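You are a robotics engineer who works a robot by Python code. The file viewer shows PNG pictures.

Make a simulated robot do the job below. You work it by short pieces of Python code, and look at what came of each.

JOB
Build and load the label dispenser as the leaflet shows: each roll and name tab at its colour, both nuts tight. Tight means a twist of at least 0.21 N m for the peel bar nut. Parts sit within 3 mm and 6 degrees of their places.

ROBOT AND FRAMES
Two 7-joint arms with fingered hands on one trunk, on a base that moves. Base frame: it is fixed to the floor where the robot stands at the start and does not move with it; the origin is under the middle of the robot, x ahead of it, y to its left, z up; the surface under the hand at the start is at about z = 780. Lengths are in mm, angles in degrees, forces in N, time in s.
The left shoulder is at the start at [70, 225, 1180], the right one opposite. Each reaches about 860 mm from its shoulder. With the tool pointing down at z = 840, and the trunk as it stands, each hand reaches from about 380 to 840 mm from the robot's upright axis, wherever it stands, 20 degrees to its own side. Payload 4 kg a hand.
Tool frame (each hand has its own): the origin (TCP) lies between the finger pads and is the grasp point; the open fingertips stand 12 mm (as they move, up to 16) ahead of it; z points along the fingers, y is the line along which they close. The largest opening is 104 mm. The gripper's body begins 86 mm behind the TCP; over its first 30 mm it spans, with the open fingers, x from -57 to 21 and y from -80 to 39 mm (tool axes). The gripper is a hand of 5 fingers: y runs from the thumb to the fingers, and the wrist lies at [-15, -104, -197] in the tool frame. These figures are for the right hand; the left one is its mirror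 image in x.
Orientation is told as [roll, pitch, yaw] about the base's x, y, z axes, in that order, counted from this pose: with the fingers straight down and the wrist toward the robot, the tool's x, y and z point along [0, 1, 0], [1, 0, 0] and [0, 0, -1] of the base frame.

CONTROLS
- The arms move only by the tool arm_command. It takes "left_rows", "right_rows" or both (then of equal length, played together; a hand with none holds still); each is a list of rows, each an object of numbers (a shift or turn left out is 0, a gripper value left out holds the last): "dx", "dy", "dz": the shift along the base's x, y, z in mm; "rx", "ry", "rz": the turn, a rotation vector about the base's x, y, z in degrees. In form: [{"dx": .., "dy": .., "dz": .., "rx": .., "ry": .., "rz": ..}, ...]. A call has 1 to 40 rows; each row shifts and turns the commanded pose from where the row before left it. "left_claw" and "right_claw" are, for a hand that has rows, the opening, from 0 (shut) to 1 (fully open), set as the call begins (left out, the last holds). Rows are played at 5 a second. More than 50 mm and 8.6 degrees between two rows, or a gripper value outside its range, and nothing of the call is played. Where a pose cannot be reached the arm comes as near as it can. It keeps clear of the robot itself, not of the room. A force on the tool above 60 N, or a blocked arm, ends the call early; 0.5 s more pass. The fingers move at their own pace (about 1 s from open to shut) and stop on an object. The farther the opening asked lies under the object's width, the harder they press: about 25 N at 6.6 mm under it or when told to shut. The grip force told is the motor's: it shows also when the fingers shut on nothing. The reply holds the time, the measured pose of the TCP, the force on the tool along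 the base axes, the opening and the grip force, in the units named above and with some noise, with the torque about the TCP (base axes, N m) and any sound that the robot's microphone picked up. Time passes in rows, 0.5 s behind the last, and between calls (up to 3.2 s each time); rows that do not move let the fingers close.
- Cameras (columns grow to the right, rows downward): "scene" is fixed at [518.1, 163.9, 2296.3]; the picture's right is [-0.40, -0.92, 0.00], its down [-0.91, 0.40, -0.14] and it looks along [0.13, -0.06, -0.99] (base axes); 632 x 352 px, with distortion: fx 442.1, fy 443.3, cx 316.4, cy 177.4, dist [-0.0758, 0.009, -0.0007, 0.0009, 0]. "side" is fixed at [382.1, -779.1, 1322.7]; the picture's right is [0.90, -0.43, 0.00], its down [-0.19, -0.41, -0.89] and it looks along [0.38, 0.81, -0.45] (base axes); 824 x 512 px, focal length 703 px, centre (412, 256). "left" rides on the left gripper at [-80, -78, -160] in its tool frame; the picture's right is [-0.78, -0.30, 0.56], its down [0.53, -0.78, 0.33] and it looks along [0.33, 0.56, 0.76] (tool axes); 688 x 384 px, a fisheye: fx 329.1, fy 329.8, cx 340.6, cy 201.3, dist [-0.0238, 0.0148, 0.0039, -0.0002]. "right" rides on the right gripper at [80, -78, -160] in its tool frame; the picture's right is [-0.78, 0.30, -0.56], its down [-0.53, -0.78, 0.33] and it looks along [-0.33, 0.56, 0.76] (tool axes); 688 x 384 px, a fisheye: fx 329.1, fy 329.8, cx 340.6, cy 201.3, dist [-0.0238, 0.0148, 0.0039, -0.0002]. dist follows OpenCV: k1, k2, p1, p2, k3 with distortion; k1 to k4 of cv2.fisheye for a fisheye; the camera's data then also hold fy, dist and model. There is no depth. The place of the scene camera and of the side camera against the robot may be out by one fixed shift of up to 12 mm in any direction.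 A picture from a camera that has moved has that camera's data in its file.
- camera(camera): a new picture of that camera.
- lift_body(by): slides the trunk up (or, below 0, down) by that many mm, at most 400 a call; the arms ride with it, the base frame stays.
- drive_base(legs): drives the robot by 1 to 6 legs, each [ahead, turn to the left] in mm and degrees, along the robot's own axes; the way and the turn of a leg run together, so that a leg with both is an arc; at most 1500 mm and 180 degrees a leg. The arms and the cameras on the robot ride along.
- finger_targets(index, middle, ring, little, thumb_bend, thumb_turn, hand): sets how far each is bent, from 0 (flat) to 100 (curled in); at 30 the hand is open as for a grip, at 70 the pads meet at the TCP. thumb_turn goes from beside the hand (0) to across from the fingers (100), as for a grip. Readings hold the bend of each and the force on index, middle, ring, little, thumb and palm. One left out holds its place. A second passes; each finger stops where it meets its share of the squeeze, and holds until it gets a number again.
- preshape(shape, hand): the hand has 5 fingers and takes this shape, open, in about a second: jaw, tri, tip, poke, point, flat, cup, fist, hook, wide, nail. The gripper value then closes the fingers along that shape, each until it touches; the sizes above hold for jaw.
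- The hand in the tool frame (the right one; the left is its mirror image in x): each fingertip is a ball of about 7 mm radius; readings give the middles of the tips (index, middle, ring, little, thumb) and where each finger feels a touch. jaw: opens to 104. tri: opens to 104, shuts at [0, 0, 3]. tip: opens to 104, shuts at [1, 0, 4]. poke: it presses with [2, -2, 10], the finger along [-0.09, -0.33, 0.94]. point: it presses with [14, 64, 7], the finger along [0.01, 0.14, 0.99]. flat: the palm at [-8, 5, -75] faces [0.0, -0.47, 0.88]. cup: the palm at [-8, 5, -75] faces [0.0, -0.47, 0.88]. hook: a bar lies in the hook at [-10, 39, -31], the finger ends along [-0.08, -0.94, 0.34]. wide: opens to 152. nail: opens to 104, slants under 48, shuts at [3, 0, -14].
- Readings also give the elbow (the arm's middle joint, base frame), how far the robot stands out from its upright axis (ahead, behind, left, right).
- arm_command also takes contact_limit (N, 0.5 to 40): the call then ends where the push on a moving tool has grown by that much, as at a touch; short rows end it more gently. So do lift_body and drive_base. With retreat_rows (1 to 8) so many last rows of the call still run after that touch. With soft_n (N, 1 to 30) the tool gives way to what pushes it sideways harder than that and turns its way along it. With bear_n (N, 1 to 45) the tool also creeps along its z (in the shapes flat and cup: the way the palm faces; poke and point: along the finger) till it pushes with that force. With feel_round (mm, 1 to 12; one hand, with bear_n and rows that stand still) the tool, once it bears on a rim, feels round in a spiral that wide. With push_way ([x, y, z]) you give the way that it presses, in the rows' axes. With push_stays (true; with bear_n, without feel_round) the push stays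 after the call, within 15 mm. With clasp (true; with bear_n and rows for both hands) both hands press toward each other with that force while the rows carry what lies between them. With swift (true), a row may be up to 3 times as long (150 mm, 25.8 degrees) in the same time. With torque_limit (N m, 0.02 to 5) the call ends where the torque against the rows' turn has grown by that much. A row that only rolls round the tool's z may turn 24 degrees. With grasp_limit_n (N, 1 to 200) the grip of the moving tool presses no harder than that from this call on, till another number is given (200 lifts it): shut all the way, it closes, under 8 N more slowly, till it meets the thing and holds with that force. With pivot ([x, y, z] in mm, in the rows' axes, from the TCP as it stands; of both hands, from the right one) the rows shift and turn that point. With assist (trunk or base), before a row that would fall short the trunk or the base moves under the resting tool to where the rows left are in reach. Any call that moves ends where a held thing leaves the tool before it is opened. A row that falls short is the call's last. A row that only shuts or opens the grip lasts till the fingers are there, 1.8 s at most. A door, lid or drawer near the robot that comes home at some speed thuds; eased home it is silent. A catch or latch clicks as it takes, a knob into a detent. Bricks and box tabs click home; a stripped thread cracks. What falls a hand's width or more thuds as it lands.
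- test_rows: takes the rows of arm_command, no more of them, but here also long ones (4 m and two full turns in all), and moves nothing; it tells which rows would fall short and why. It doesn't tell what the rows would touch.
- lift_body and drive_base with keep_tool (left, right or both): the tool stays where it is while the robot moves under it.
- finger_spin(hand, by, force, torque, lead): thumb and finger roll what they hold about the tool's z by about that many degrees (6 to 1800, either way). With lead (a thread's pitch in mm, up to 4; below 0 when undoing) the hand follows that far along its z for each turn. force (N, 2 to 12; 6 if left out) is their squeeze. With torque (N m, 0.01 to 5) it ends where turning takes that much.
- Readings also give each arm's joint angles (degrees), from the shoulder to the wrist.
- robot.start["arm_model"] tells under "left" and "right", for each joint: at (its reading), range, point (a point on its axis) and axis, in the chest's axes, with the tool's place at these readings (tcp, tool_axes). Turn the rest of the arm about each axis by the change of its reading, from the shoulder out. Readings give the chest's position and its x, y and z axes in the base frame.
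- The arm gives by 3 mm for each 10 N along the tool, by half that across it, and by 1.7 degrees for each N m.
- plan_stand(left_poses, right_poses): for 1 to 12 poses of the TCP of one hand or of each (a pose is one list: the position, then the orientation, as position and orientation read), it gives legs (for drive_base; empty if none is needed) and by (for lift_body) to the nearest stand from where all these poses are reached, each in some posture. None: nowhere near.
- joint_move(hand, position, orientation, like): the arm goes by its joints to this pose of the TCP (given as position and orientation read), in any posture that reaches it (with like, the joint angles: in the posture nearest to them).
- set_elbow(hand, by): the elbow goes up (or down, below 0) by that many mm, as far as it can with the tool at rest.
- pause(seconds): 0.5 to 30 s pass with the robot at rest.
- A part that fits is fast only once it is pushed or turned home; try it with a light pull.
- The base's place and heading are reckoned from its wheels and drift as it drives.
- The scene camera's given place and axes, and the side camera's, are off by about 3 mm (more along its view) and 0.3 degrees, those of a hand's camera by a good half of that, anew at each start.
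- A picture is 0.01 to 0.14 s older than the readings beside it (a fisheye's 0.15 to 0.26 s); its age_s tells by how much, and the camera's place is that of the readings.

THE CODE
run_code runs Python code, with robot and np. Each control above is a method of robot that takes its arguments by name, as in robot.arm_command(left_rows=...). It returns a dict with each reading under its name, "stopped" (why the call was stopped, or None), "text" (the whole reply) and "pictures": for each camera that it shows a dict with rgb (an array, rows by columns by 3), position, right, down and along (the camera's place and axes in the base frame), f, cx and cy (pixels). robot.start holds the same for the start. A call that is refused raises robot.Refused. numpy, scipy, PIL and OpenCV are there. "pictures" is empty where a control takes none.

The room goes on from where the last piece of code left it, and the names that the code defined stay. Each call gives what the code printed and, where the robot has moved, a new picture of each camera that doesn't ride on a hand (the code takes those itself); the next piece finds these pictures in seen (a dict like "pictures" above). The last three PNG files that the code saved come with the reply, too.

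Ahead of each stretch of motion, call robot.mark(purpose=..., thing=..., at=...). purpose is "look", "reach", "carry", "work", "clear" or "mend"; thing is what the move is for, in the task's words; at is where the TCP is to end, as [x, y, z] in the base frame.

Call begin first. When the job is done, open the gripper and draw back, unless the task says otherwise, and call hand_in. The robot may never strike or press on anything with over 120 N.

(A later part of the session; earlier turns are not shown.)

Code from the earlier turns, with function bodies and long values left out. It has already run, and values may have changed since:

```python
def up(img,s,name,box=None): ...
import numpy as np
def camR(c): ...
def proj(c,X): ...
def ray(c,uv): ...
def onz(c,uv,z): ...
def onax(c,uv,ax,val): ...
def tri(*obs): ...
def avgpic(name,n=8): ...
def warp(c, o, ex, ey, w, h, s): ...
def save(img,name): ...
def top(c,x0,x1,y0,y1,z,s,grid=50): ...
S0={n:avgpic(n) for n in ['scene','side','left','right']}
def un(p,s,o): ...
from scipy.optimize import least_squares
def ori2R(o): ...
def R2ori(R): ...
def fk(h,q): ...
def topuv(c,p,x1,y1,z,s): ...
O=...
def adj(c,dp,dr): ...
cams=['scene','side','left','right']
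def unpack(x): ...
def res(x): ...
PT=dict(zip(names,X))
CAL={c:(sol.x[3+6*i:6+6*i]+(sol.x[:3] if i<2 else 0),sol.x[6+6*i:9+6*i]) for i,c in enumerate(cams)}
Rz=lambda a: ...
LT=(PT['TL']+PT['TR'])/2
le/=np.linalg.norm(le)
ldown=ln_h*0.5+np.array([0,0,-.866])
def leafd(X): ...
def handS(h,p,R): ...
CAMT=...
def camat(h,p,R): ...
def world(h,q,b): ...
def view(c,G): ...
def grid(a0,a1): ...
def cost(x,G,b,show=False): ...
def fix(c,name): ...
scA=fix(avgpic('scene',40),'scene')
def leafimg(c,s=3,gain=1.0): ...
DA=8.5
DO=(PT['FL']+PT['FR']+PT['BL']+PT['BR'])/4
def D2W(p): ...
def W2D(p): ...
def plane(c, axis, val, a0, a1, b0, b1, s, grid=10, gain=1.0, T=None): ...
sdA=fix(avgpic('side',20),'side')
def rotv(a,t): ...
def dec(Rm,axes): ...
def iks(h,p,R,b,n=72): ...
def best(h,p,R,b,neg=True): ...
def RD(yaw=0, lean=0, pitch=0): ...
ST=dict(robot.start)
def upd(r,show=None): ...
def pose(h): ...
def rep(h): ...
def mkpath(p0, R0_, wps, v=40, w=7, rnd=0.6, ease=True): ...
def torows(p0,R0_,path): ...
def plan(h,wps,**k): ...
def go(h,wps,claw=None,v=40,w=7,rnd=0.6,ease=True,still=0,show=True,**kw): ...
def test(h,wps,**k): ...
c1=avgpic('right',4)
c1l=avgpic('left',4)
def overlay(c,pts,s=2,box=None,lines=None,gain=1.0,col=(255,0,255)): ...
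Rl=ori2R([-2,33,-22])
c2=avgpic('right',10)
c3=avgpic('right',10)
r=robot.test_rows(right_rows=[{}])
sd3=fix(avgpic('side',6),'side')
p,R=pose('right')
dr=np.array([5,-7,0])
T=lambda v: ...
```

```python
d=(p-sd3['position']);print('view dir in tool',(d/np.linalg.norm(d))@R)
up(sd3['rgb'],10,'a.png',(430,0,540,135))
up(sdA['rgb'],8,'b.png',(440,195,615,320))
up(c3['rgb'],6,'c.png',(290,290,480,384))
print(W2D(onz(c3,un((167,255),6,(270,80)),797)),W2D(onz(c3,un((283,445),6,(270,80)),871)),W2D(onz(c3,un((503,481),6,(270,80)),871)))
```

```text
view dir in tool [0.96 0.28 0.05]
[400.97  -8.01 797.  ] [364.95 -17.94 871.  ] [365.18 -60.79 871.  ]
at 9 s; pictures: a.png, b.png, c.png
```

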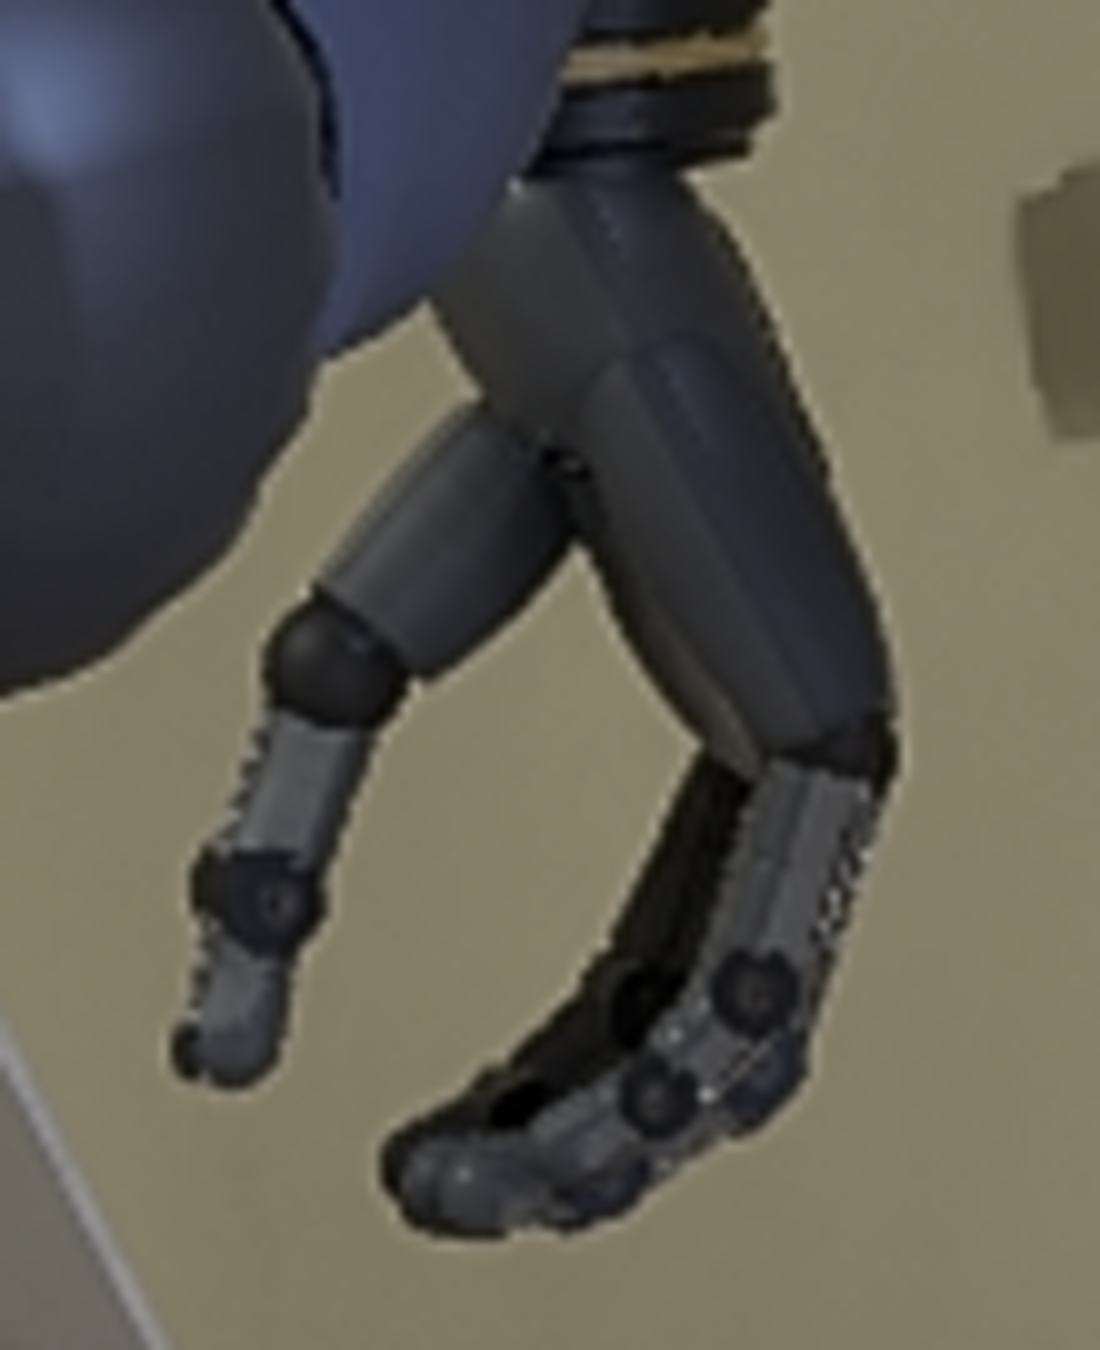

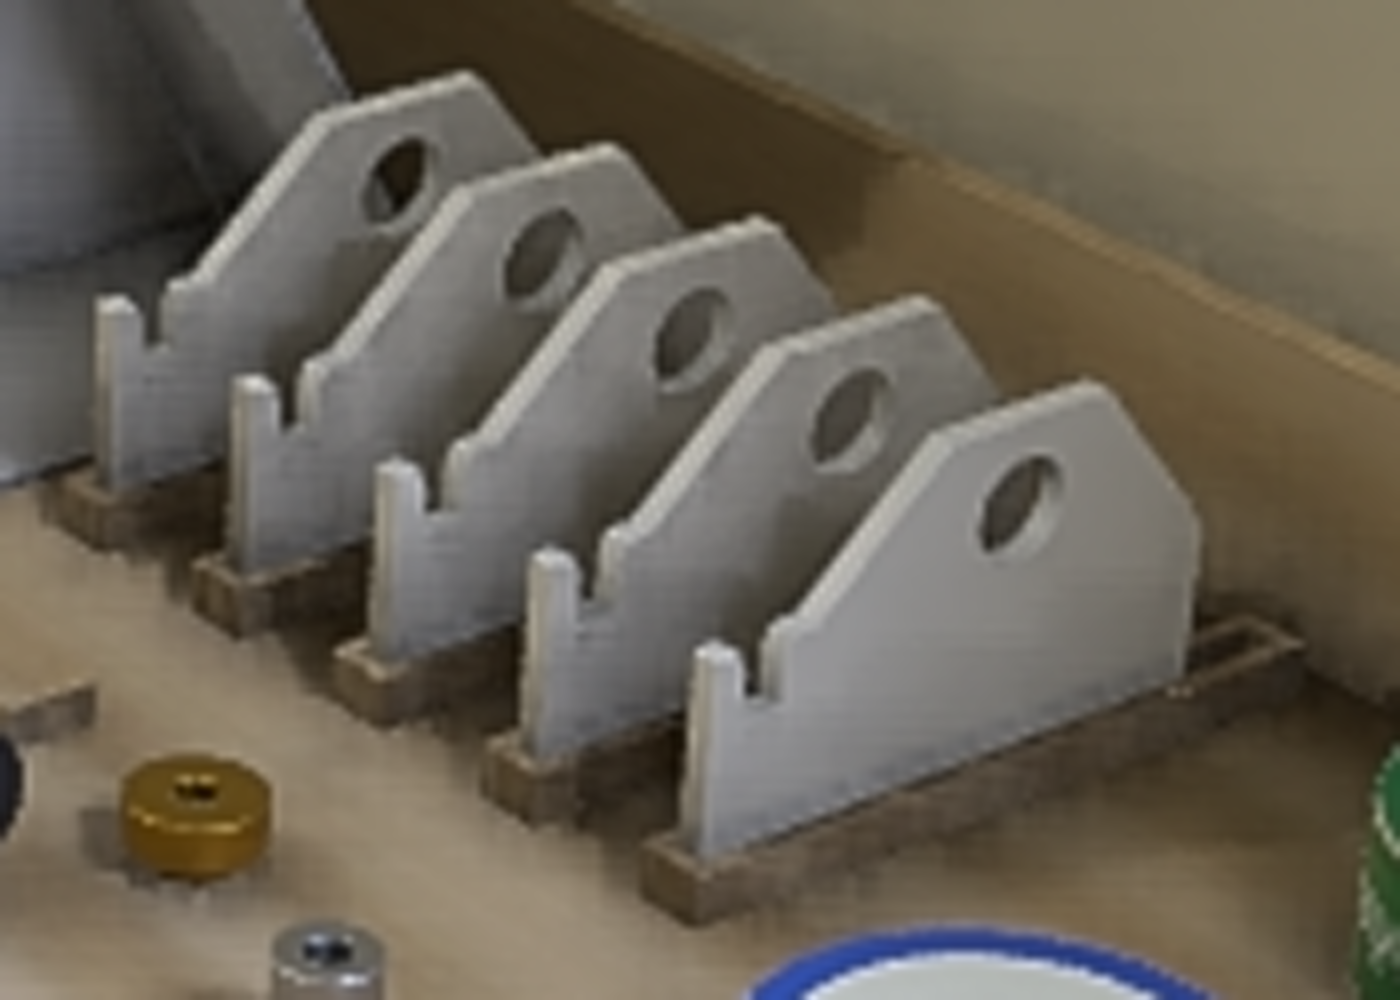

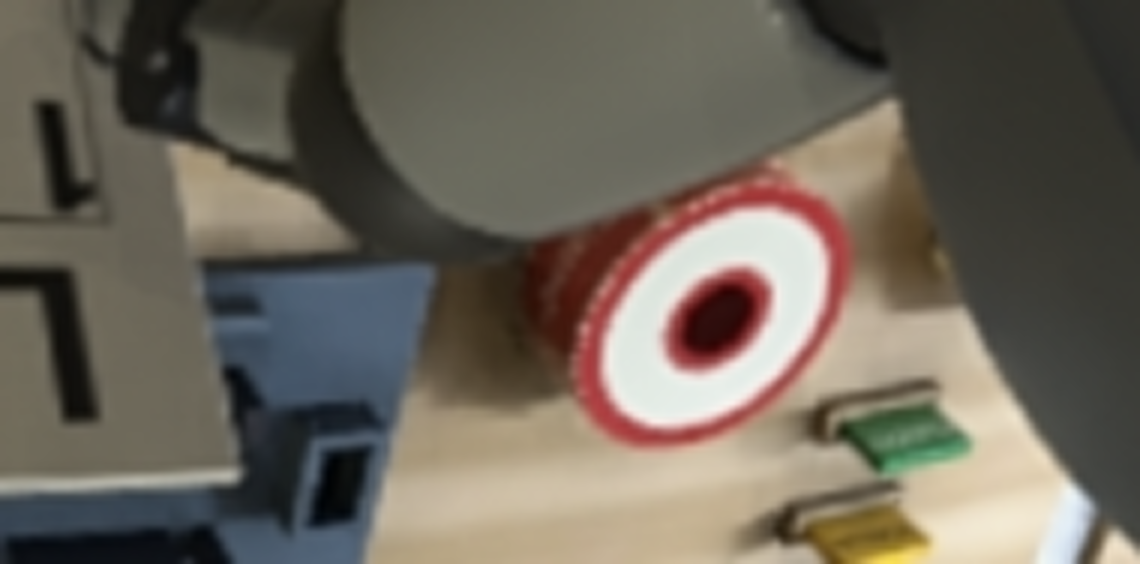

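```python
# general bundle adjustment. World = start frame; each stand has a drift (dx,dy,dth,dz)
VIEWS={}
def addview(key,c,cam,stand,obs): VIEWS[key]=dict(c=c,cam=cam,stand=stand,obs=dict(obs))
for c in cams: addview(c+'0',S0[c],c,None if c in('scene','side') else 0,O[c])
U=lambda s,o,**k:{a:un(v,s,o) for a,v in k.items()}
VIEWS['side0']['obs'].update(U(8,(440,195),d1r=(468,76),d2r=(612,148),d3r=(761,222),d4r=(921,300),d5r=(1090,386),d1f=(320,120),d2f=(457,195),d3f=(606,269),d4f=(768,350),d5f=(938,438),d1p=(115,300),d2p=(253,381),d3p=(396,466),d4p=(551,555),d5p=(715,650),nR=(197,787),s1=(327,950),rk5=(1306,640)))
VIEWS['side0']['obs'].update(U(8,(145,165),pb2=(1044,190),nL=(1172,398),k1=(447,198),k2=(320,222)))
VIEWS['scene0']['obs'].update({k:tuple(proj(scA,D2W([220-(v[1]+.5)/2.5,470-(v[0]+.5)/2.5,800]))[0]) for k,v in dict(pb1=(131,792),pb2=(116,158),nL=(492,246)).items()})
addview('c3',c3,'right',1,{**U(6,(270,80),d1r=(283,445),d1f=(252,655),d2r=(503,481),rk5=(941,320)),**U(6,(290,290),TR=(240,477),BR=(435,264),red=(720,317))})
addview('c1',c1,'right',1,{**U(4,(60,150),nL=(738,462),BL=(808,741),lc=(1128,895),d1r=(1466,765),d1f=(1418,815),d1p=(1292,862),d2r=(1500,829),pb1=(125,307),pb2=(669,118),k1=(379,414),k2=(305,439)),**U(2,(0,0),TL=(688,175))})
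addview('c1l',c1l,'left',1,U(2,(0,0),nL=(1346,231),pb1=(1190,499),pb2=(1173,193)))
addview('c2',c2,'right',1,U(2,(0,0),green=(1103,352)))
PIV=np.array([603,95,0.])
def o2w(p,s): return (np.array(p,float)-PIV)@Rz(s[2]).T+PIV+[s[0],s[1],s[3]]
def w2o(p,s): return (np.array(p,float)-PIV-[s[0],s[1],s[3]])@Rz(s[2])+PIV
def calcam(c,cam,par,s=None,e=None):
    if cam in('scene','side'): return adj(c,par[:3],par[3:])
    R=camR(c);c=adj(c,par[:3]@R,par[3:]@R)
    if e is not None: c=adj(c,e[:3],e[3:])
    if s is not None:
        c=adj(c,np.zeros(3),[0,0,s[2]]);c['position']=o2w(c['position'],s)
    return c
EXTRA=[]
def solveBA(show=True):
    global CAL,DRIFT,PW,VC
    cnt={}
    for v in VIEWS.values():
        for k in v['obs']: cnt[k]=cnt.get(k,0)+1
    nm=sorted(k for k in cnt if cnt[k]>1);ns=max(v['stand'] or 0 for v in VIEWS.values())+1
    hv=[k for k,v in VIEWS.items() if v['stand'] is not None];n0=27+4*ns;n1=n0+6*len(hv)
    def unp(x):
        cal={c:x[3+6*i:9+6*i]+(np.r_[x[:3],0,0,0] if i<2 else 0) for i,c in enumerate(cams)};dr=x[27:n0].reshape(-1,4);e=dict(zip(hv,x[n0:n1].reshape(-1,6)))
        C={k:calcam(v['c'],v['cam'],cal[v['cam']],dr[v['stand']] if v['stand'] is not None else None,e.get(k)) for k,v in VIEWS.items()}
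        return cal,dr,C,x[n1:].reshape(-1,3)
    ix={k:[a for a in v['obs'] if a in nm] for k,v in VIEWS.items()}
    def res(x):
        cal,dr,C,X=unp(x);r=[x[:3]/7]
        for i in range(4): r+=[x[3+6*i:6+6*i]/(3 if i<2 else 1.5),x[6+6*i:9+6*i]/(.25 if i<2 else .17)]
        r.append(dr[0]/[.1,.1,.01,.1]);r.append((dr[1:]/[15,15,1,.5]).ravel());r.append((x[n0:n1].reshape(-1,6)/[.5,.5,.5,.06,.06,.06]).ravel())
        Pd=dict(zip(nm,X))
        for f in EXTRA: r.append(np.atleast_1d(f(Pd)))
        for k,v in VIEWS.items():
            if ix[k]: r.append(((proj(C[k],[Pd[a] for a in ix[k]])-np.array([v['obs'][a] for a in ix[k]]))/0.45).ravel())
        return np.concatenate(r)
    X0=np.array([tri(*[(v['c'],v['obs'][k]) for v in VIEWS.values() if k in v['obs']])[0] for k in nm])
    s=least_squares(res,np.r_[np.zeros(n1),X0.ravel()],loss='soft_l1',max_nfev=40)
    CAL,DRIFT,VC,X=unp(s.x);PW=dict(zip(nm,X))
    if show:
        print(CAL,'\n',DRIFT)
        for k,v in VIEWS.items():
            if ix[k]:
                e=np.linalg.norm(proj(VC[k],[PW[a] for a in ix[k]])-np.array([v['obs'][a] for a in ix[k]]),axis=1);print(k,'rms %.2f'%np.sqrt((e**2).mean()),{a:round(float(b),1) for a,b in zip(ix[k],e) if b>1})
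        print({k:W2D(v).round(1).tolist() for k,v in PW.items()})
solveBA()
```

```text
{'scene': array([-13.75,  -3.98,  12.39,  -0.1 ,   0.09,  -0.18]), 'side': array([-12.09,  -3.04,  -2.55,  -0.09,   0.04,  -0.2 ]), 'left': array([ 0.59,  1.64,  1.92, -0.15, -0.05,  0.03]), 'right': array([ 1.97,  1.57, -0.64, -0.13,  0.01, -0.11])} 
 [[ 0.    0.    0.    0.01]
 [ 2.7   1.86 -0.17 -0.32]]
scene0 rms 0.42 {}
side0 rms 0.37 {}
left0 rms 0.57 {'stL': 1.5}
right0 rms 0.27 {}
c3 rms 0.44 {}
c1 rms 1.92 {'lc': 1.2, 'd1f': 1.9, 'd1p': 6.2}
c1l rms 0.21 {}
c2 rms 0.22 {}
{'BL': [98.5, 157.9, 799.6], 'BR': [98.5, -159.0, 800.0], 'FL': [-97.0, 157.1, 799.4], 'FR': [-97.1, -157.9, 798.5], 'TL': [253.3, 432.5, 1051.5], 'TR': [239.7, 8.5, 1053.8], 'blue': [237.9, -306.3, 823.0], 'd1f': [326.7, -20.6, 866.3], 'd1p': [276.0, -16.7, 837.8], 'd1r': [365.7, -19.7, 867.0], 'd2r': [366.2, -63.3, 867.0], 'green': [387.2, -312.3, 822.6], 'k1': [-16.6, 337.8, 861.6], 'k2': [-44.8, 338.7, 861.9], 'lc': [201.1, 11.1, 787.8], 'nL': [123.7, 275.2, 802.2], 'nR': [209.0, -132.3, 801.5], 'pb1': [-95.8, 422.6, 794.0], 'pb2': [160.6, 428.6, 794.7], 'red': [86.3, -240.3, 823.5], 'rk5': [426.0, -203.8, 798.1], 's1': [179.2, -206.1, 814.3], 's2': [190.5, -397.7, 814.4], 'stL': [-55.6, 135.7, 854.3], 'stR': [-55.1, -120.2, 854.8], 'yel': [99.9, -392.3, 822.0]}
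at 9 s; pictures: none, as the robot has not moved
```

```python
for k in ['d1f','d1p']: VIEWS['c1']['obs'].pop(k)
# exact nominal mounts from the start data
for h in ['left','right']:
    R_=ori2R([0,0.1,0]);M=np.mean([camR(c)@ori2R(o) for c,o in ([(S0['right'],[0,.1,0]),(c1,[-.1,0,46.5])] if h=='right' else [(S0['left'],[0,.1,0]),(c1l,[-.1,0,46.6])])],0);print(M.round(4).tolist())
Mr=np.array([[-.7758,.2965,-.557],[-.5352,-.7769,.3317],[-.3343,.5553,.7615]]);u_,s_,v_=np.linalg.svd(Mr);Mr=u_@v_
Ml=Mr*np.array([[1,-1,-1],[-1,1,1],[-1,1,1]])
for h,M in [('right',Mr),('left',Ml)]: CAMT[h].update(right=M[0],down=M[1],along=M[2])
def toolcam(h,c,cal=None):
    t=camat(h,np.zeros(3),np.eye(3));t['rgb']=c['rgb']
    return t if cal is None else calcam(t,h,cal)
def cam2tcp(h,c):
    R=camR(c).T@(Mr if h=='right' else Ml);return np.array(c['position'])-R@CAMT[h]['position'],R
def ball(c,X,r=7):
    d=np.array(X)-c['position'];d/=np.linalg.norm(d);a=np.cross(d,[0,0.3,1]);a/=np.linalg.norm(a);b=np.cross(d,a);t=np.linspace(0,2*np.pi,17)[:,None]
    return np.array(X)+r*(np.cos(t)*a+np.sin(t)*b)
t=toolcam('right',c3);tips3=ST['right_fingertips']
save(overlay(t,None,10,(290,195,400,320),[ball(t,X) for X in tips3],1.6),'a.png')
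t=toolcam('right',c1);save(overlay(t,None,6,(265,150,425,384),[ball(t,X) for X in robot.start['right_fingertips']],1.6),'b.png')
t=toolcam('left',c1l);save(overlay(t,None,6,(255,150,415,384),[ball(t,X) for X in robot.start['left_fingertips']],1.6),'c.png')
print(cam2tcp('right',c3)[0],R2ori(cam2tcp('right',c3)[1]),ST['right_position'],ST['right_orientation'])
print(cam2tcp('right',c2)[0],cam2tcp('right',c1)[0],cam2tcp('left',c1l)[0],ST['left_position'])
```

```text
[[-0.7749, -0.2964, 0.5582], [0.5361, -0.7761, 0.3321], [0.3348, 0.5566, 0.7603]]
[[-0.7767, 0.2969, -0.5555], [-0.5349, -0.7765, 0.3329], [-0.3325, 0.5557, 0.762]]
[ 902.57  151.47 1034.98] [ -4.47  33.02 -19.82] [903.6, 151.2, 1035.6] [-4.5, 32.9, -19.8]
[ 876.28  349.65 1039.54] [ 603.04  349.2  1163.4 ] [ 324.13  661.26 1128.78] [325.7, 661.7, 1128.8]
at 9 s; pictures: a.png, b.png, c.png
```

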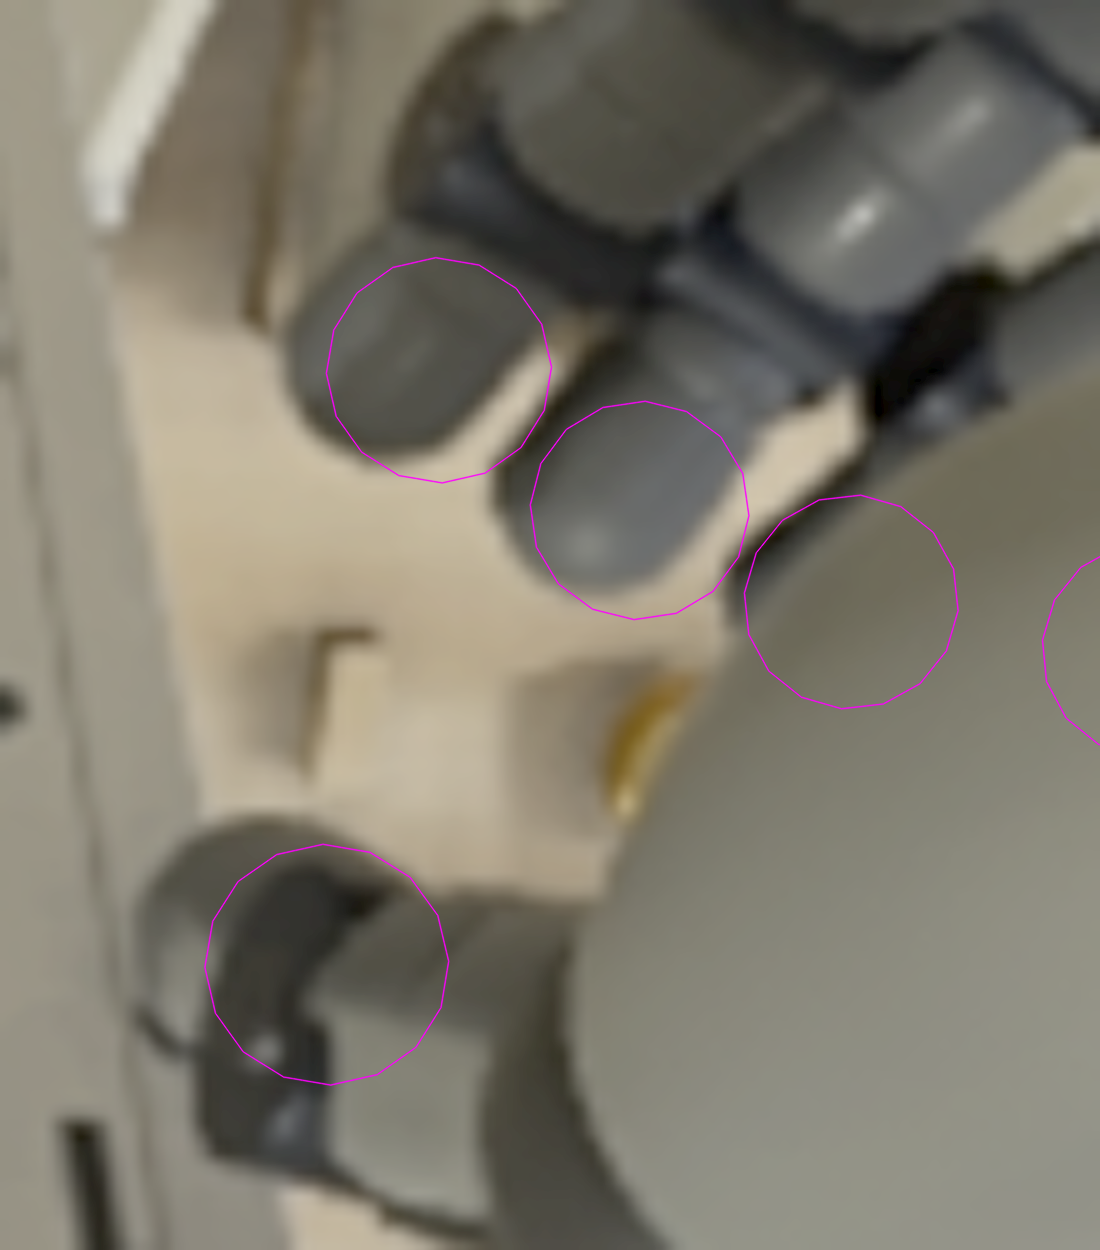

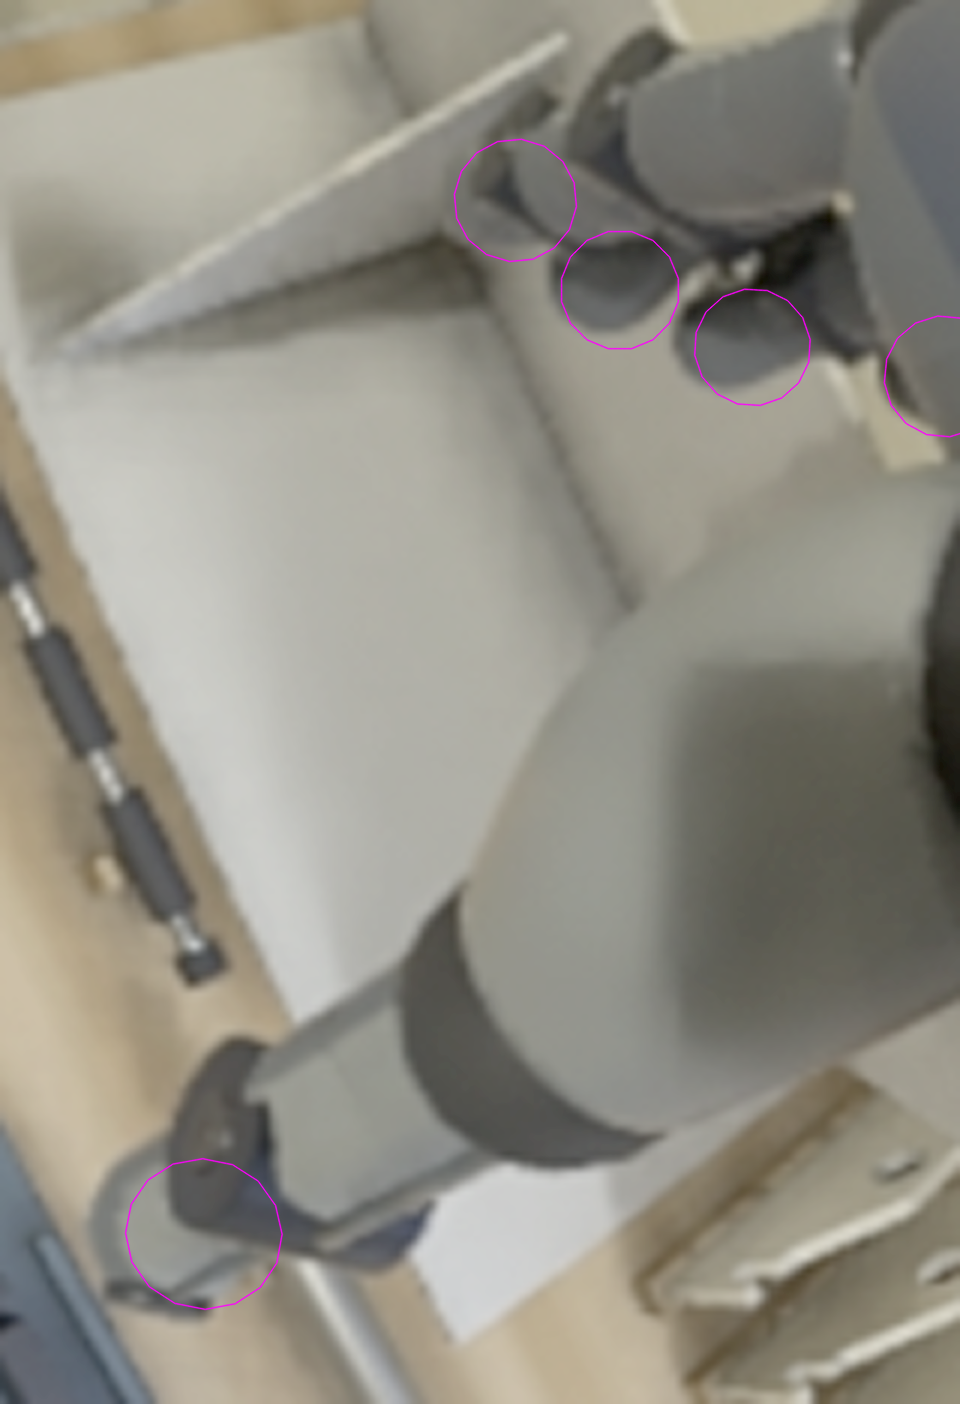

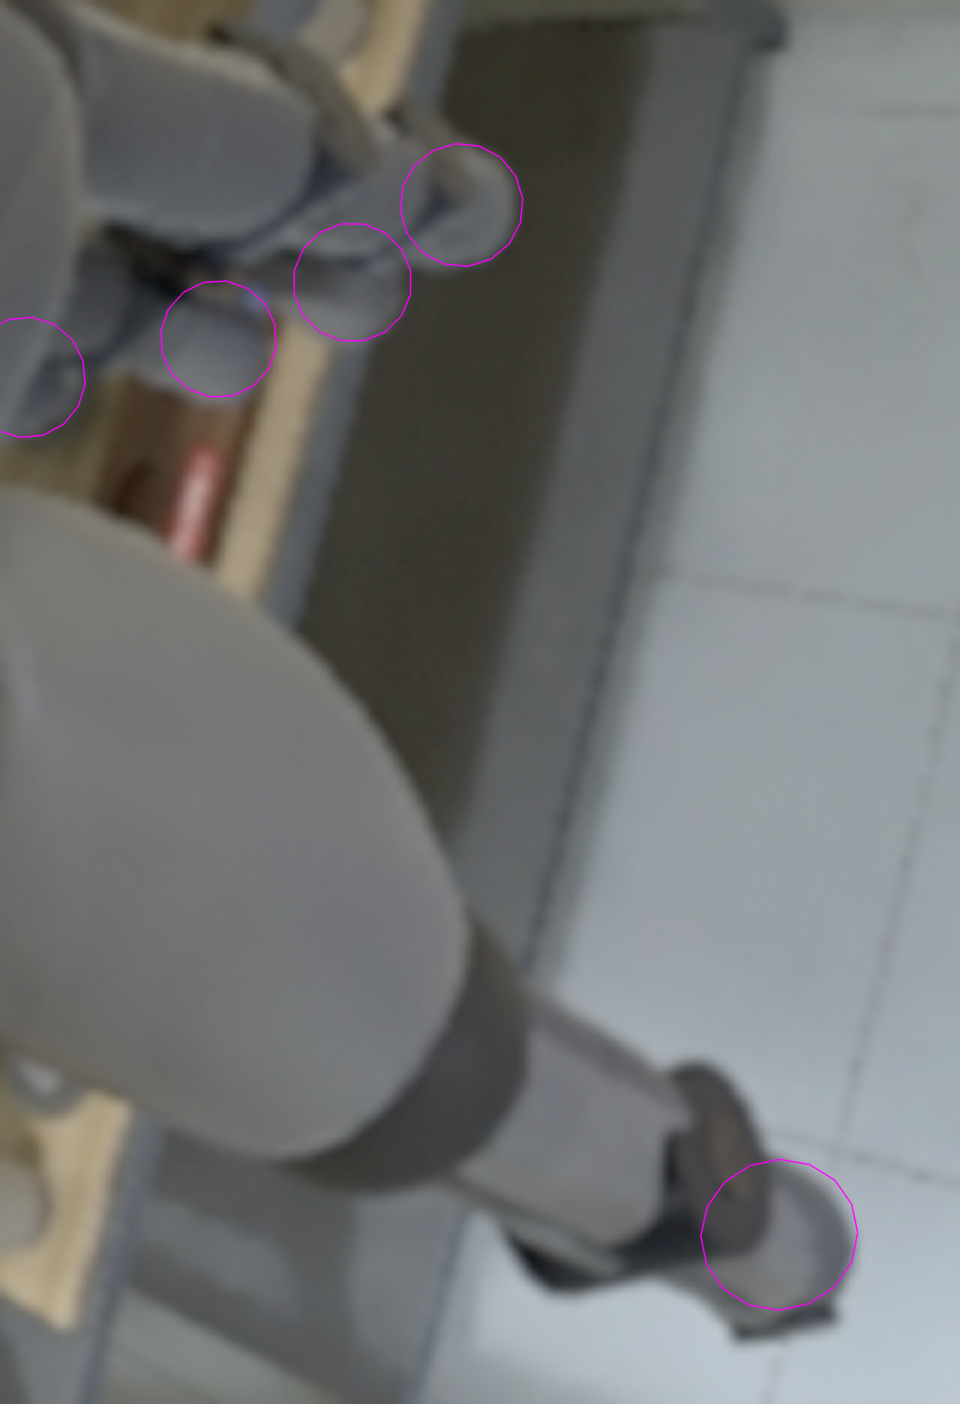

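```python
TIPS=[('right',tips3[0],un((385,360),10,(290,195))),('right',tips3[1],un((597,493),10,(290,195))),('right',tips3[4],un((262,945),10,(290,195)))]
t0=robot.start['right_fingertips'];t1=robot.start['left_fingertips']
TIPS+=[('right',t0[i],un(u,6,(265,150))) for i,u in [(1,(604,277)),(2,(733,330)),(4,(168,1230))]]
TIPS+=[('left',t1[i],un(u,6,(255,150))) for i,u in [(0,(458,210)),(1,(349,288)),(2,(216,345)),(4,(775,1240))]]
p,R=pose('right')
SIDET=[(1,p+R@np.array(tips3[4]),un((232,1040),10,(430,0))),(1,p+R@np.array(tips3[0]),un((432,1172),10,(430,0)))]
def solveBA(show=True,pts=True):
    global CAL,DRIFT,PW,VC
    cnt={}
    for v in VIEWS.values():
        for k in v['obs']: cnt[k]=cnt.get(k,0)+1
    nm=sorted(k for k in cnt if cnt[k]>1);ns=max(v['stand'] or 0 for v in VIEWS.values())+1
    hv=[k for k,v in VIEWS.items() if v['stand'] is not None];n0=27+4*ns;n1=n0+6*len(hv)
    TC={h:toolcam(h,S0[h]) for h in ['left','right']}
    def unp(x):
        cal={c:x[3+6*i:9+6*i]+(np.r_[x[:3],0,0,0] if i<2 else 0) for i,c in enumerate(cams)};dr=x[27:n0].reshape(-1,4);e=dict(zip(hv,x[n0:n1].reshape(-1,6)))
        C={k:calcam(v['c'],v['cam'],cal[v['cam']],dr[v['stand']] if v['stand'] is not None else None,e.get(k)) for k,v in VIEWS.items()}
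        return cal,dr,C,x[n1:].reshape(-1,3)
    ix={k:[a for a in v['obs'] if a in nm] for k,v in VIEWS.items()}
    def res(x):
        cal,dr,C,X=unp(x);r=[x[:3]/7]
        for i in range(4): r+=[x[3+6*i:6+6*i]/(3 if i<2 else 1.5),x[6+6*i:9+6*i]/(.25 if i<2 else .17)]
        r.append(dr[0]/[.1,.1,.01,.1]);r.append((dr[1:]/[15,15,1,.5]).ravel());r.append((x[n0:n1].reshape(-1,6)/[.6,.6,.6,.07,.07,.07]).ravel())
        Pd=dict(zip(nm,X))
        for f in EXTRA: r.append(np.atleast_1d(f(Pd)))
        tc={h:calcam(TC[h],h,cal[h]) for h in TC}
        for h,X_,u in TIPS: r.append((proj(tc[h],X_)[0]-u)/1.5)
        for s_,X_,u in SIDET: r.append((proj(C['side0'],o2w(X_,dr[s_]))[0]-u)/0.8)
        for k,v in VIEWS.items():
            if ix[k]: r.append(((proj(C[k],[Pd[a] for a in ix[k]])-np.array([v['obs'][a] for a in ix[k]]))/0.45).ravel())
        return np.concatenate(r)
    X0=np.array([tri(*[(v['c'],v['obs'][k]) for v in VIEWS.values() if k in v['obs']])[0] for k in nm])
    s=least_squares(res,np.r_[np.zeros(n1),X0.ravel()],loss='soft_l1',max_nfev=30)
    CAL,DRIFT,VC,X=unp(s.x);PW=dict(zip(nm,X))
    if show:
        print(CAL,'\n',DRIFT)
        for k,v in VIEWS.items():
            if ix[k]:
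                e=np.linalg.norm(proj(VC[k],[PW[a] for a in ix[k]])-np.array([v['obs'][a] for a in ix[k]]),axis=1);print(k,'rms %.2f'%np.sqrt((e**2).mean()),{a:round(float(b),1) for a,b in zip(ix[k],e) if b>1})
        print('sidetips',[(proj(VC['side0'],o2w(X_,DRIFT[s_]))[0]-u).round(1).tolist() for s_,X_,u in SIDET])
    setframe()
    if pts: print({k:v.round(1).tolist() for k,v in PD.items()})
STAND=1
def setframe():
    # D frame expressed in the present odometry frame
    global DA,DO,PD,PO
    PO={k:w2o(v,DRIFT[STAND]) for k,v in PW.items()}
    d=PO['FL']-PO['FR']+PO['BL']-PO['BR'];DA=np.degrees(np.arctan2(d[1],d[0]))-90;DO=(PO['FL']+PO['FR']+PO['BL']+PO['BR'])/4;DO[2]=0
    PD={k:W2D(v) for k,v in PO.items()};print('DA,DO',DA,DO)
def fixo(c,cam):
    # calibrated camera in the present odometry frame
    c=calcam(c,cam,CAL[cam])
    if cam in('scene','side'):
        s=DRIFT[STAND];c=adj(c,np.zeros(3),[0,0,-s[2]]);c['position']=w2o(c['position'],s)
    return c
solveBA()
```

```text
{'scene': array([-11.43,  -3.6 ,  10.94,  -0.15,   0.09,  -0.17]), 'side': array([-10.38,  -2.  ,  -2.39,  -0.02,  -0.09,  -0.18]), 'left': array([ 0.72, -0.47,  1.28, -0.05, -0.14, -0.01]), 'right': array([ 2.57,  0.85, -0.6 , -0.03,  0.08, -0.06])} 
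 [[ 0.01  0.    0.    0.01]
 [ 2.51 -1.44 -0.29 -0.45]]
scene0 rms 0.37 {}
side0 rms 0.36 {'d1f': 1.1}
left0 rms 0.57 {'stR': 1.0, 'stL': 1.4}
right0 rms 0.26 {}
c3 rms 0.31 {}
c1 rms 0.54 {'d1r': 1.2}
c1l rms 0.20 {}
c2 rms 0.12 {}
sidetips [[-0.3, -0.6], [-1.3, -1.0]]
DA,DO 8.835984461863035 [603.14  96.06   0.  ]
{'BL': [97.4, 157.8, 803.5], 'BR': [97.6, -158.0, 803.3], 'FL': [-97.4, 157.0, 802.9], 'FR': [-97.6, -156.8, 801.6], 'TL': [250.9, 430.1, 1055.4], 'TR': [239.1, 8.9, 1056.6], 'blue': [236.4, -305.2, 826.8], 'd1f': [325.6, -20.5, 871.0], 'd1r': [363.4, -20.1, 871.3], 'd2r': [363.7, -63.3, 870.9], 'green': [384.9, -311.4, 826.9], 'k1': [-17.3, 337.2, 865.2], 'k2': [-45.4, 338.2, 865.4], 'lc': [199.5, 11.4, 792.0], 'nL': [122.5, 274.6, 806.2], 'nR': [207.6, -131.6, 805.4], 'pb1': [-95.7, 421.9, 798.3], 'pb2': [159.4, 427.3, 799.3], 'red': [85.3, -239.1, 826.8], 'rk5': [423.0, -203.2, 802.8], 's1': [177.9, -205.1, 818.0], 's2': [189.1, -396.2, 817.9], 'stL': [-56.3, 135.7, 857.6], 'stR': [-55.8, -119.3, 857.8], 'yel': [98.7, -390.8, 825.4]}
at 9 s; pictures: none, as the robot has not moved
```

```python
def bpose(): 
    c=ST['chest position'];a=ST['chest axes'][0];return [c[0],c[1],np.degrees(np.arctan2(a[1],a[0])),c[2]]
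def RG(yaw=0,lean=0,pitch=0):
    # orientation in the D frame: yaw about z, then lean about the closing axis (+: tool x goes up), pitch about tool x
    return RD(yaw,lean,pitch)
B=bpose();print(B,W2D(Rz(B[2])@[70,-225,0]+[B[0],B[1],B[3]]),W2D([B[0],B[1],0]))
for nm,yaw,lean in [('m90',-90,10),('m90',-90,0),('m90',-90,20),('p90',90,-10)]:
    print(nm,lean,RG(yaw,lean).T@Rz(DA))
    for k,P_ in [('d1',[361,-20,861]),('d2',[361,-63,861]),('d5',[361,-193,861]),('up5',[350,-193,950]),('s1',[53,114,873]),('s3',[53,9,873]),('s5',[53,-96,873])]:
        print('  ',k,best('right',D2W(P_),RG(yaw,lean),B))
for P_ in [[-12,114,846],[-12,-96,846]]: print(best('right',D2W(P_),RG(90,-50),B))
for p in [(60,270),(165,208)]: print(W2D(onz(fixo(S0['scene'],'scene'),p,0)))
```

```text
[176.7, 75.2, np.float64(46.559979070291604), 1220.2] [-231.55  -90.25 1220.2 ] [-424.59   44.89    0.  ]
m90 10 [[ 0.98  0.    0.17]
 [ 0.   -1.    0.  ]
 [ 0.17  0.   -0.98]]
   d1 (np.float64(26.264679748399317), np.float64(595.093118545507), array([  82.96,   42.1 , -113.9 ,   50.92,   72.9 ,  -87.36,  145.74]), array([ 713.68,   12.93, 1180.63]))
   d2 (np.float64(27.36034959023644), np.float64(583.9042182563339), array([ 51.46,   4.36,  45.36,  56.01, -68.59, -87.19,  89.86]), array([ 599.13,  136.75, 1027.05]))
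   d5 (np.float64(34.832240067488215), np.float64(568.8165801284139), array([ 48.36,  11.83,  55.6 ,  62.18, -65.91, -79.88,  75.93]), array([ 618.48,   92.38, 1016.49]))
   up5 (np.float64(31.135006097876328), np.float64(538.3172618259471), array([ 57.19,   8.14,  58.44,  73.02, -74.51, -83.64,  63.94]), array([ 625.66,  129.4 , 1053.49]))
   s1 (np.float64(17.757791417699252), np.float64(418.4874216611411), array([  96.13,   28.61, -126.98,  105.74,   92.79,  -93.38, -154.24]), array([ 696.86,   87.75, 1239.94]))
   s3 (np.float64(18.273970414060585), np.float64(348.2663798491286), array([  95.46,   47.84, -128.73,  121.45,   80.82,  -96.32, -153.61]), array([ 718.5 ,  -20.5 , 1229.88]))
   s5 (np.float64(10.218355563491912), np.float64(299.1608607051486), array([  97.79,   69.84, -135.1 ,  131.64,   66.13,  -98.88, -161.78]), array([ 697.38, -145.77, 1223.36]))
m90 0 [[ 1.  0.  0.]
 [ 0. -1.  0.]
 [ 0.  0. -1.]]
   d1 (np.float64(28.10434202694728), np.float64(624.8336287982074), array([ 66.9 ,   5.59,  65.38,  33.16, -92.53, -86.9 ,  95.26]), array([ 633.55,  157.06, 1099.89]))
   d2 (np.float64(29.216172193455265), np.float64(614.1867631547099), array([ 64.31,   6.22,  65.15,  40.59, -90.08, -84.96,  88.37]), array([ 631.82,  150.13, 1086.62]))
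   d5 (np.float64(36.66233182581368), np.float64(599.8612721003946), array([ 62.03,  13.66,  72.6 ,  48.57, -89.44, -76.6 ,  74.05]), array([ 652.19,  109.5 , 1077.38]))
   up5 (np.float64(32.41602431032433), np.float64(571.2427672892826), array([ 69.34,   9.42,  71.39,  61.23, -94.07, -80.75,  62.89]), array([ 649.99,  141.79, 1112.58]))
   s1 (np.float64(6.9263749057500945), np.float64(436.57104212514366), array([  86.19,   35.6 , -112.02,  101.4 ,   91.32, -102.72, -165.07]), array([ 707.8 ,   51.3 , 1194.16]))
   s3 (np.float64(6.207423722557962), np.float64(369.7999784570866), array([ 102.77,   46.16, -136.29,  116.8 ,   91.18,  -88.79, -165.79]), array([ 716.18,  -14.66, 1258.82]))
   s5 (np.float64(2.9937632594454158), np.float64(323.9749578462655), array([ -55.17,  138.04,    5.82,  126.56,   89.08,  -64.39, -169.01]), array([ 694.38,  -24.24, 1344.78]))
m90 20 [[ 0.94  0.    0.34]
 [ 0.   -1.    0.  ]
 [ 0.34  0.   -0.94]]
   d1 (np.float64(25.243411972121038), np.float64(569.0399596000834), array([ 44.53,   2.24,  33.03,  62.09, -60.63, -87.52, 100.59]), array([572.51, 131.17, 997.39]))
   d2 (np.float64(28.054365991752235), np.float64(557.3282623185265), array([ 41.43,   5.12,  34.28,  66.47, -57.17, -86.95,  96.27]), array([575.36, 109.65, 985.66]))
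   d5 (np.float64(34.85901469522108), np.float64(541.5006534718423), array([ 37.59,  11.86,  46.67,  71.97, -52.63, -79.66,  82.59]), array([589.49,  64.36, 975.22]))
   up5 (np.float64(29.96131315733622), np.float64(508.0703838924309), array([ 46.15,   8.74,  49.78,  82.4 , -60.13, -85.04,  69.61]), array([ 602.34,  102.35, 1005.36]))
   s1 (np.float64(17.17797310450149), np.float64(405.6625853789086), array([  93.31,   26.69, -125.74,  108.74,   85.67,  -97.82, -142.82]), array([ 693.08,   98.68, 1225.93]))
   s3 (np.float64(14.12568643080482), np.float64(332.7459728094814), array([  95.73,   43.12, -132.87,  124.73,   75.49,  -97.07, -140.69]), array([ 716.74,    5.64, 1231.67]))
   s5 (np.float64(11.337906693023896), np.float64(280.94061946531673), array([  89.8 ,   68.63, -131.25,  135.3 ,   56.58, -103.66, -150.53]), array([ 699.59, -138.94, 1206.52]))
p90 -10 [[-0.98  0.   -0.17]
 [ 0.    1.    0.  ]
 [ 0.17 -0.   -0.98]]
   d1 (np.float64(48.09210304700725), np.float64(596.8092875599259), array([ 53.87,  61.55, -59.63,  50.09, 114.57, -58.68, -84.2 ]), array([ 692.68, -117.22, 1126.75]))
   d2 (np.float64(46.09978114698383), np.float64(600.7950763373717), array([ 49.13,  63.84, -52.96,  48.1 , 114.83, -62.17, -88.8 ]), array([ 686.63, -134.13, 1124.75]))
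   d5 (np.float64(30.0), np.float64(630.7740697810477), array([  39.9 ,   58.73,   -7.23,   27.91,   85.59,  -83.35, -106.48]), array([ 679.01, -129.99, 1099.98]))
   up5 (np.float64(39.55545995315934), np.float64(603.6457520785043), array([ 50.99,  78.09, -51.85,  46.62, 122.35, -75.44, -96.18]), array([ 670.24, -195.82, 1177.27]))
   s1 (np.float64(30.0), np.float64(320.93983884238645), array([  77.93,   74.71, -108.9 ,  127.19,   47.34,  -33.17,   15.39]), array([ 685.52, -170.51, 1191.84]))
   s3 (np.float64(30.0), np.float64(305.0054951936161), array([-34.59,  57.67,  18.09, 130.46,  67.62, -55.47, -33.78]), array([ 536.97, -282.04, 1068.44]))
   s5 (np.float64(30.0), np.float64(324.19797044464815), array([-34.68,  29.98,  43.84, 126.51,  75.54, -83.25, -63.73]), array([ 415.7 , -257.08,  982.67]))
(np.float64(30.0), np.float64(267.9666879956093), array([  47.76,   56.1 , -112.24,  137.88,  -30.8 ,  -81.49,   39.06]), array([ 677.49, -106.63, 1080.53]))
(np.float64(30.0), np.float64(271.8604233050265), array([ -6.67,  94.42, -84.84, 137.11, -73.14, -64.83,  68.44]), array([ 629.78, -254.46, 1225.51]))
[ 486.77 1307.27    0.  ]
[469.08 662.81   0.  ]
at 9 s; pictures: none, as the robot has not moved
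```

```python
CMD={'right':(np.array([903.6,151.2,1035.6]),ori2R([-4.5,32.9,-19.8]))}
def longrows(h,wps):
    p,R=pose(h);return torows(p,R,[(np.array(a,float),b) for a,b in wps])
def testD(h,wps):
    r=robot.test_rows(**{h+'_rows':longrows(h,[(D2W(a),b) for a,b in wps])});print(r['text'].split('\n'+h+' fingertips')[0])
for lean in [-40,-25]:
  Rg=RG(90,lean)
  for y in [-96,9,114]:
    print(lean,y,best('right',D2W([-14,y,840]),Rg,B))
    testD('right',[([315,-110,1020],RG(20,-10,20)),([280,-90,930],Rg),([298,-20,828],Rg),([280,-60,900],Rg),([-14,y,920],Rg),([-14,y,840],Rg)])
```

```text
-40 -96 (np.float64(30.0), np.float64(266.0537027819714), array([-18.95, 100.05, -69.55, 138.25, -68.44, -55.85,  77.44]), array([ 639.7 , -240.59, 1254.95]))
right hand would fall short: row 5, 6 (row 5: joint 4 at its end (1 is at the shoulder); short by 63.0 mm and 0.0 degrees; another posture of the arm reaches the last pose; with assist the robot looks for a place from which the rows are in reach)
-40 9 (np.float64(30.0), np.float64(242.29857783708013), array([  40.68,   82.41, -112.1 ,  142.89,  -39.95,  -57.87,   49.72]), array([ 647.68, -226.96, 1168.29]))
right hand would fall short: row 5, 6 (row 5: joint 4 at its end (1 is at the shoulder); short by 93.0 mm and 0.0 degrees; another posture of the arm reaches the last pose; with assist the robot looks for a place from which the rows are in reach)
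-40 114 (np.float64(30.0), np.float64(262.0737088678404), array([  53.27,   59.87, -112.4 ,  139.04,  -20.32,  -72.25,   43.31]), array([ 685.56, -116.33, 1105.43]))
right hand would fall short: row 5, 6 (row 5: joint 4 at its end (1 is at the shoulder); short by 95.0 mm and 0.0 degrees; another posture of the arm reaches the last pose; with assist the robot looks for a place from which the rows are in reach)
-25 -96 (np.float64(30.0), np.float64(268.50571691373176), array([-27.13, 110.39, -56.75, 137.77, -67.31, -42.06,  97.63]), array([ 654.81, -205.68, 1303.56]))
right hand would fall short: row 5 (row 5: joint 4 at its end (1 is at the shoulder); short by 33.0 mm and 0.0 degrees; another posture of the arm reaches the last pose; with assist the robot looks for a place from which the rows are in reach)
-25 9 (np.float64(27.08084290600408), np.float64(244.98846518403894), array([-38.92,  10.85,  20.21, 142.37,  41.17, -66.8 , -65.53]), array([ 308.83, -212.82,  957.28]))
right hand would fall short: row 5, 6 (row 5: joint 4 at its end (1 is at the shoulder); short by 61.0 mm and 0.0 degrees; another posture of the arm reaches the last pose; with assist the robot looks for a place from which the rows are in reach)
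-25 114 (np.float64(30.0), np.float64(264.56261287473154), array([  63.96,   65.91, -113.83,  138.55,   -2.25,  -55.28,   45.79]), array([ 692.54, -134.66, 1146.44]))
right hand would fall short: row 5, 6 (row 5: joint 4 at its end (1 is at the shoulder); short by 54.0 mm and 0.0 degrees; another posture of the arm reaches the last pose; with assist the robot looks for a place from which the rows are in reach)
at 9 s; pictures: scene, side
```

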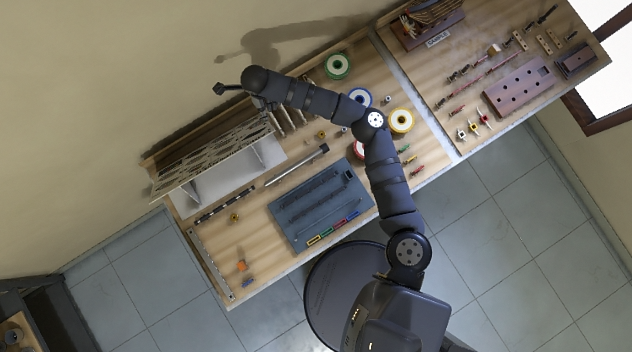

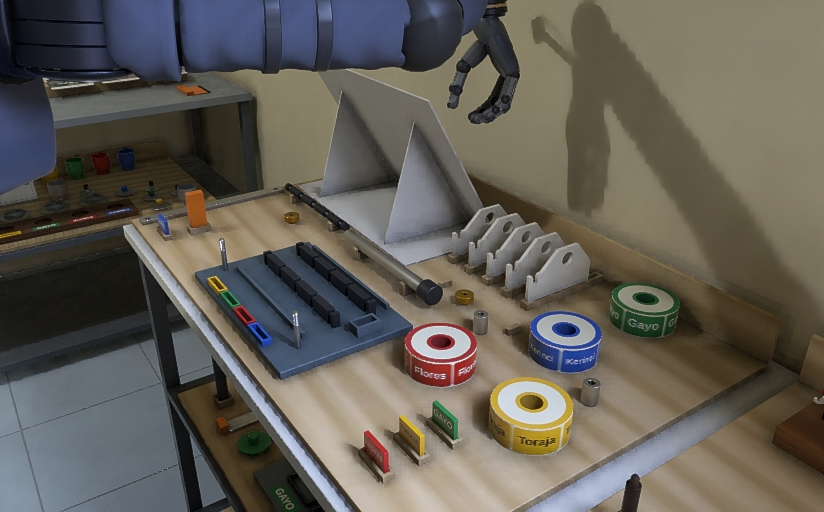

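```python
Rg=RG(90,-41)
for z in [1320,1350,1380]:
    b=B[:3]+[z];print(z,' '.join('%s:%d/%d'%(k,*best('right',D2W(v),Rg,b)[:2]) for k,v in dict(d1=[299,-20,834],d5=[305,-193,838],up=[150,-100,900],a1=[-14,114,890],a3=[-14,9,890],a5=[-14,-96,890],s3=[-14,9,846]).items()))
robot.mark(purpose='reach',thing='first divider',at=D2W([299,-20,834]).round().tolist())
r=upd(robot.lift_body(by=130,keep_tool='right'),'right');print(ST['chest position'])
for y in [-96,9,114]:
    testD('right',[([310,-100,1010],RG(15,-5,22)),([255,-85,900],Rg),([299,-20,834],Rg),([270,-40,890],Rg),([-14,y,890],Rg),([-14,y,846],Rg)])
```

```text
1320 d1:67/527 d5:42/568 up:31/388 a1:30/305 a3:30/289 a5:16/309 s3:30/330
1350 d1:67/546 d5:35/585 up:36/409 a1:30/332 a3:30/317 a5:30/335 s3:30/359
1380 d1:56/566 d5:28/604 up:41/431 a1:30/360 a3:30/346 a5:30/363 s3:31/388
t 11.6 right D [ 307.08    8.98 1033.5 ] ori [ -4.7   33.   -28.64] F [0.37 0.45 0.2 ] M [ 0.    0.   -0.01] w 22.8 gf 0.1 ff [0.0, 0.0, 0.0, 0.0, 0.0, 0.0] 
   q [70.8, 57.1, -73.7, 61.3, 75.8, -87.2, 67.2] elb [707.3, -76.6, 1286.1] stopped None
[176.0, 76.6, 1346.0]
every row is in reach
every row is in reach
every row is in reach
at 12 s; pictures: scene, side
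```

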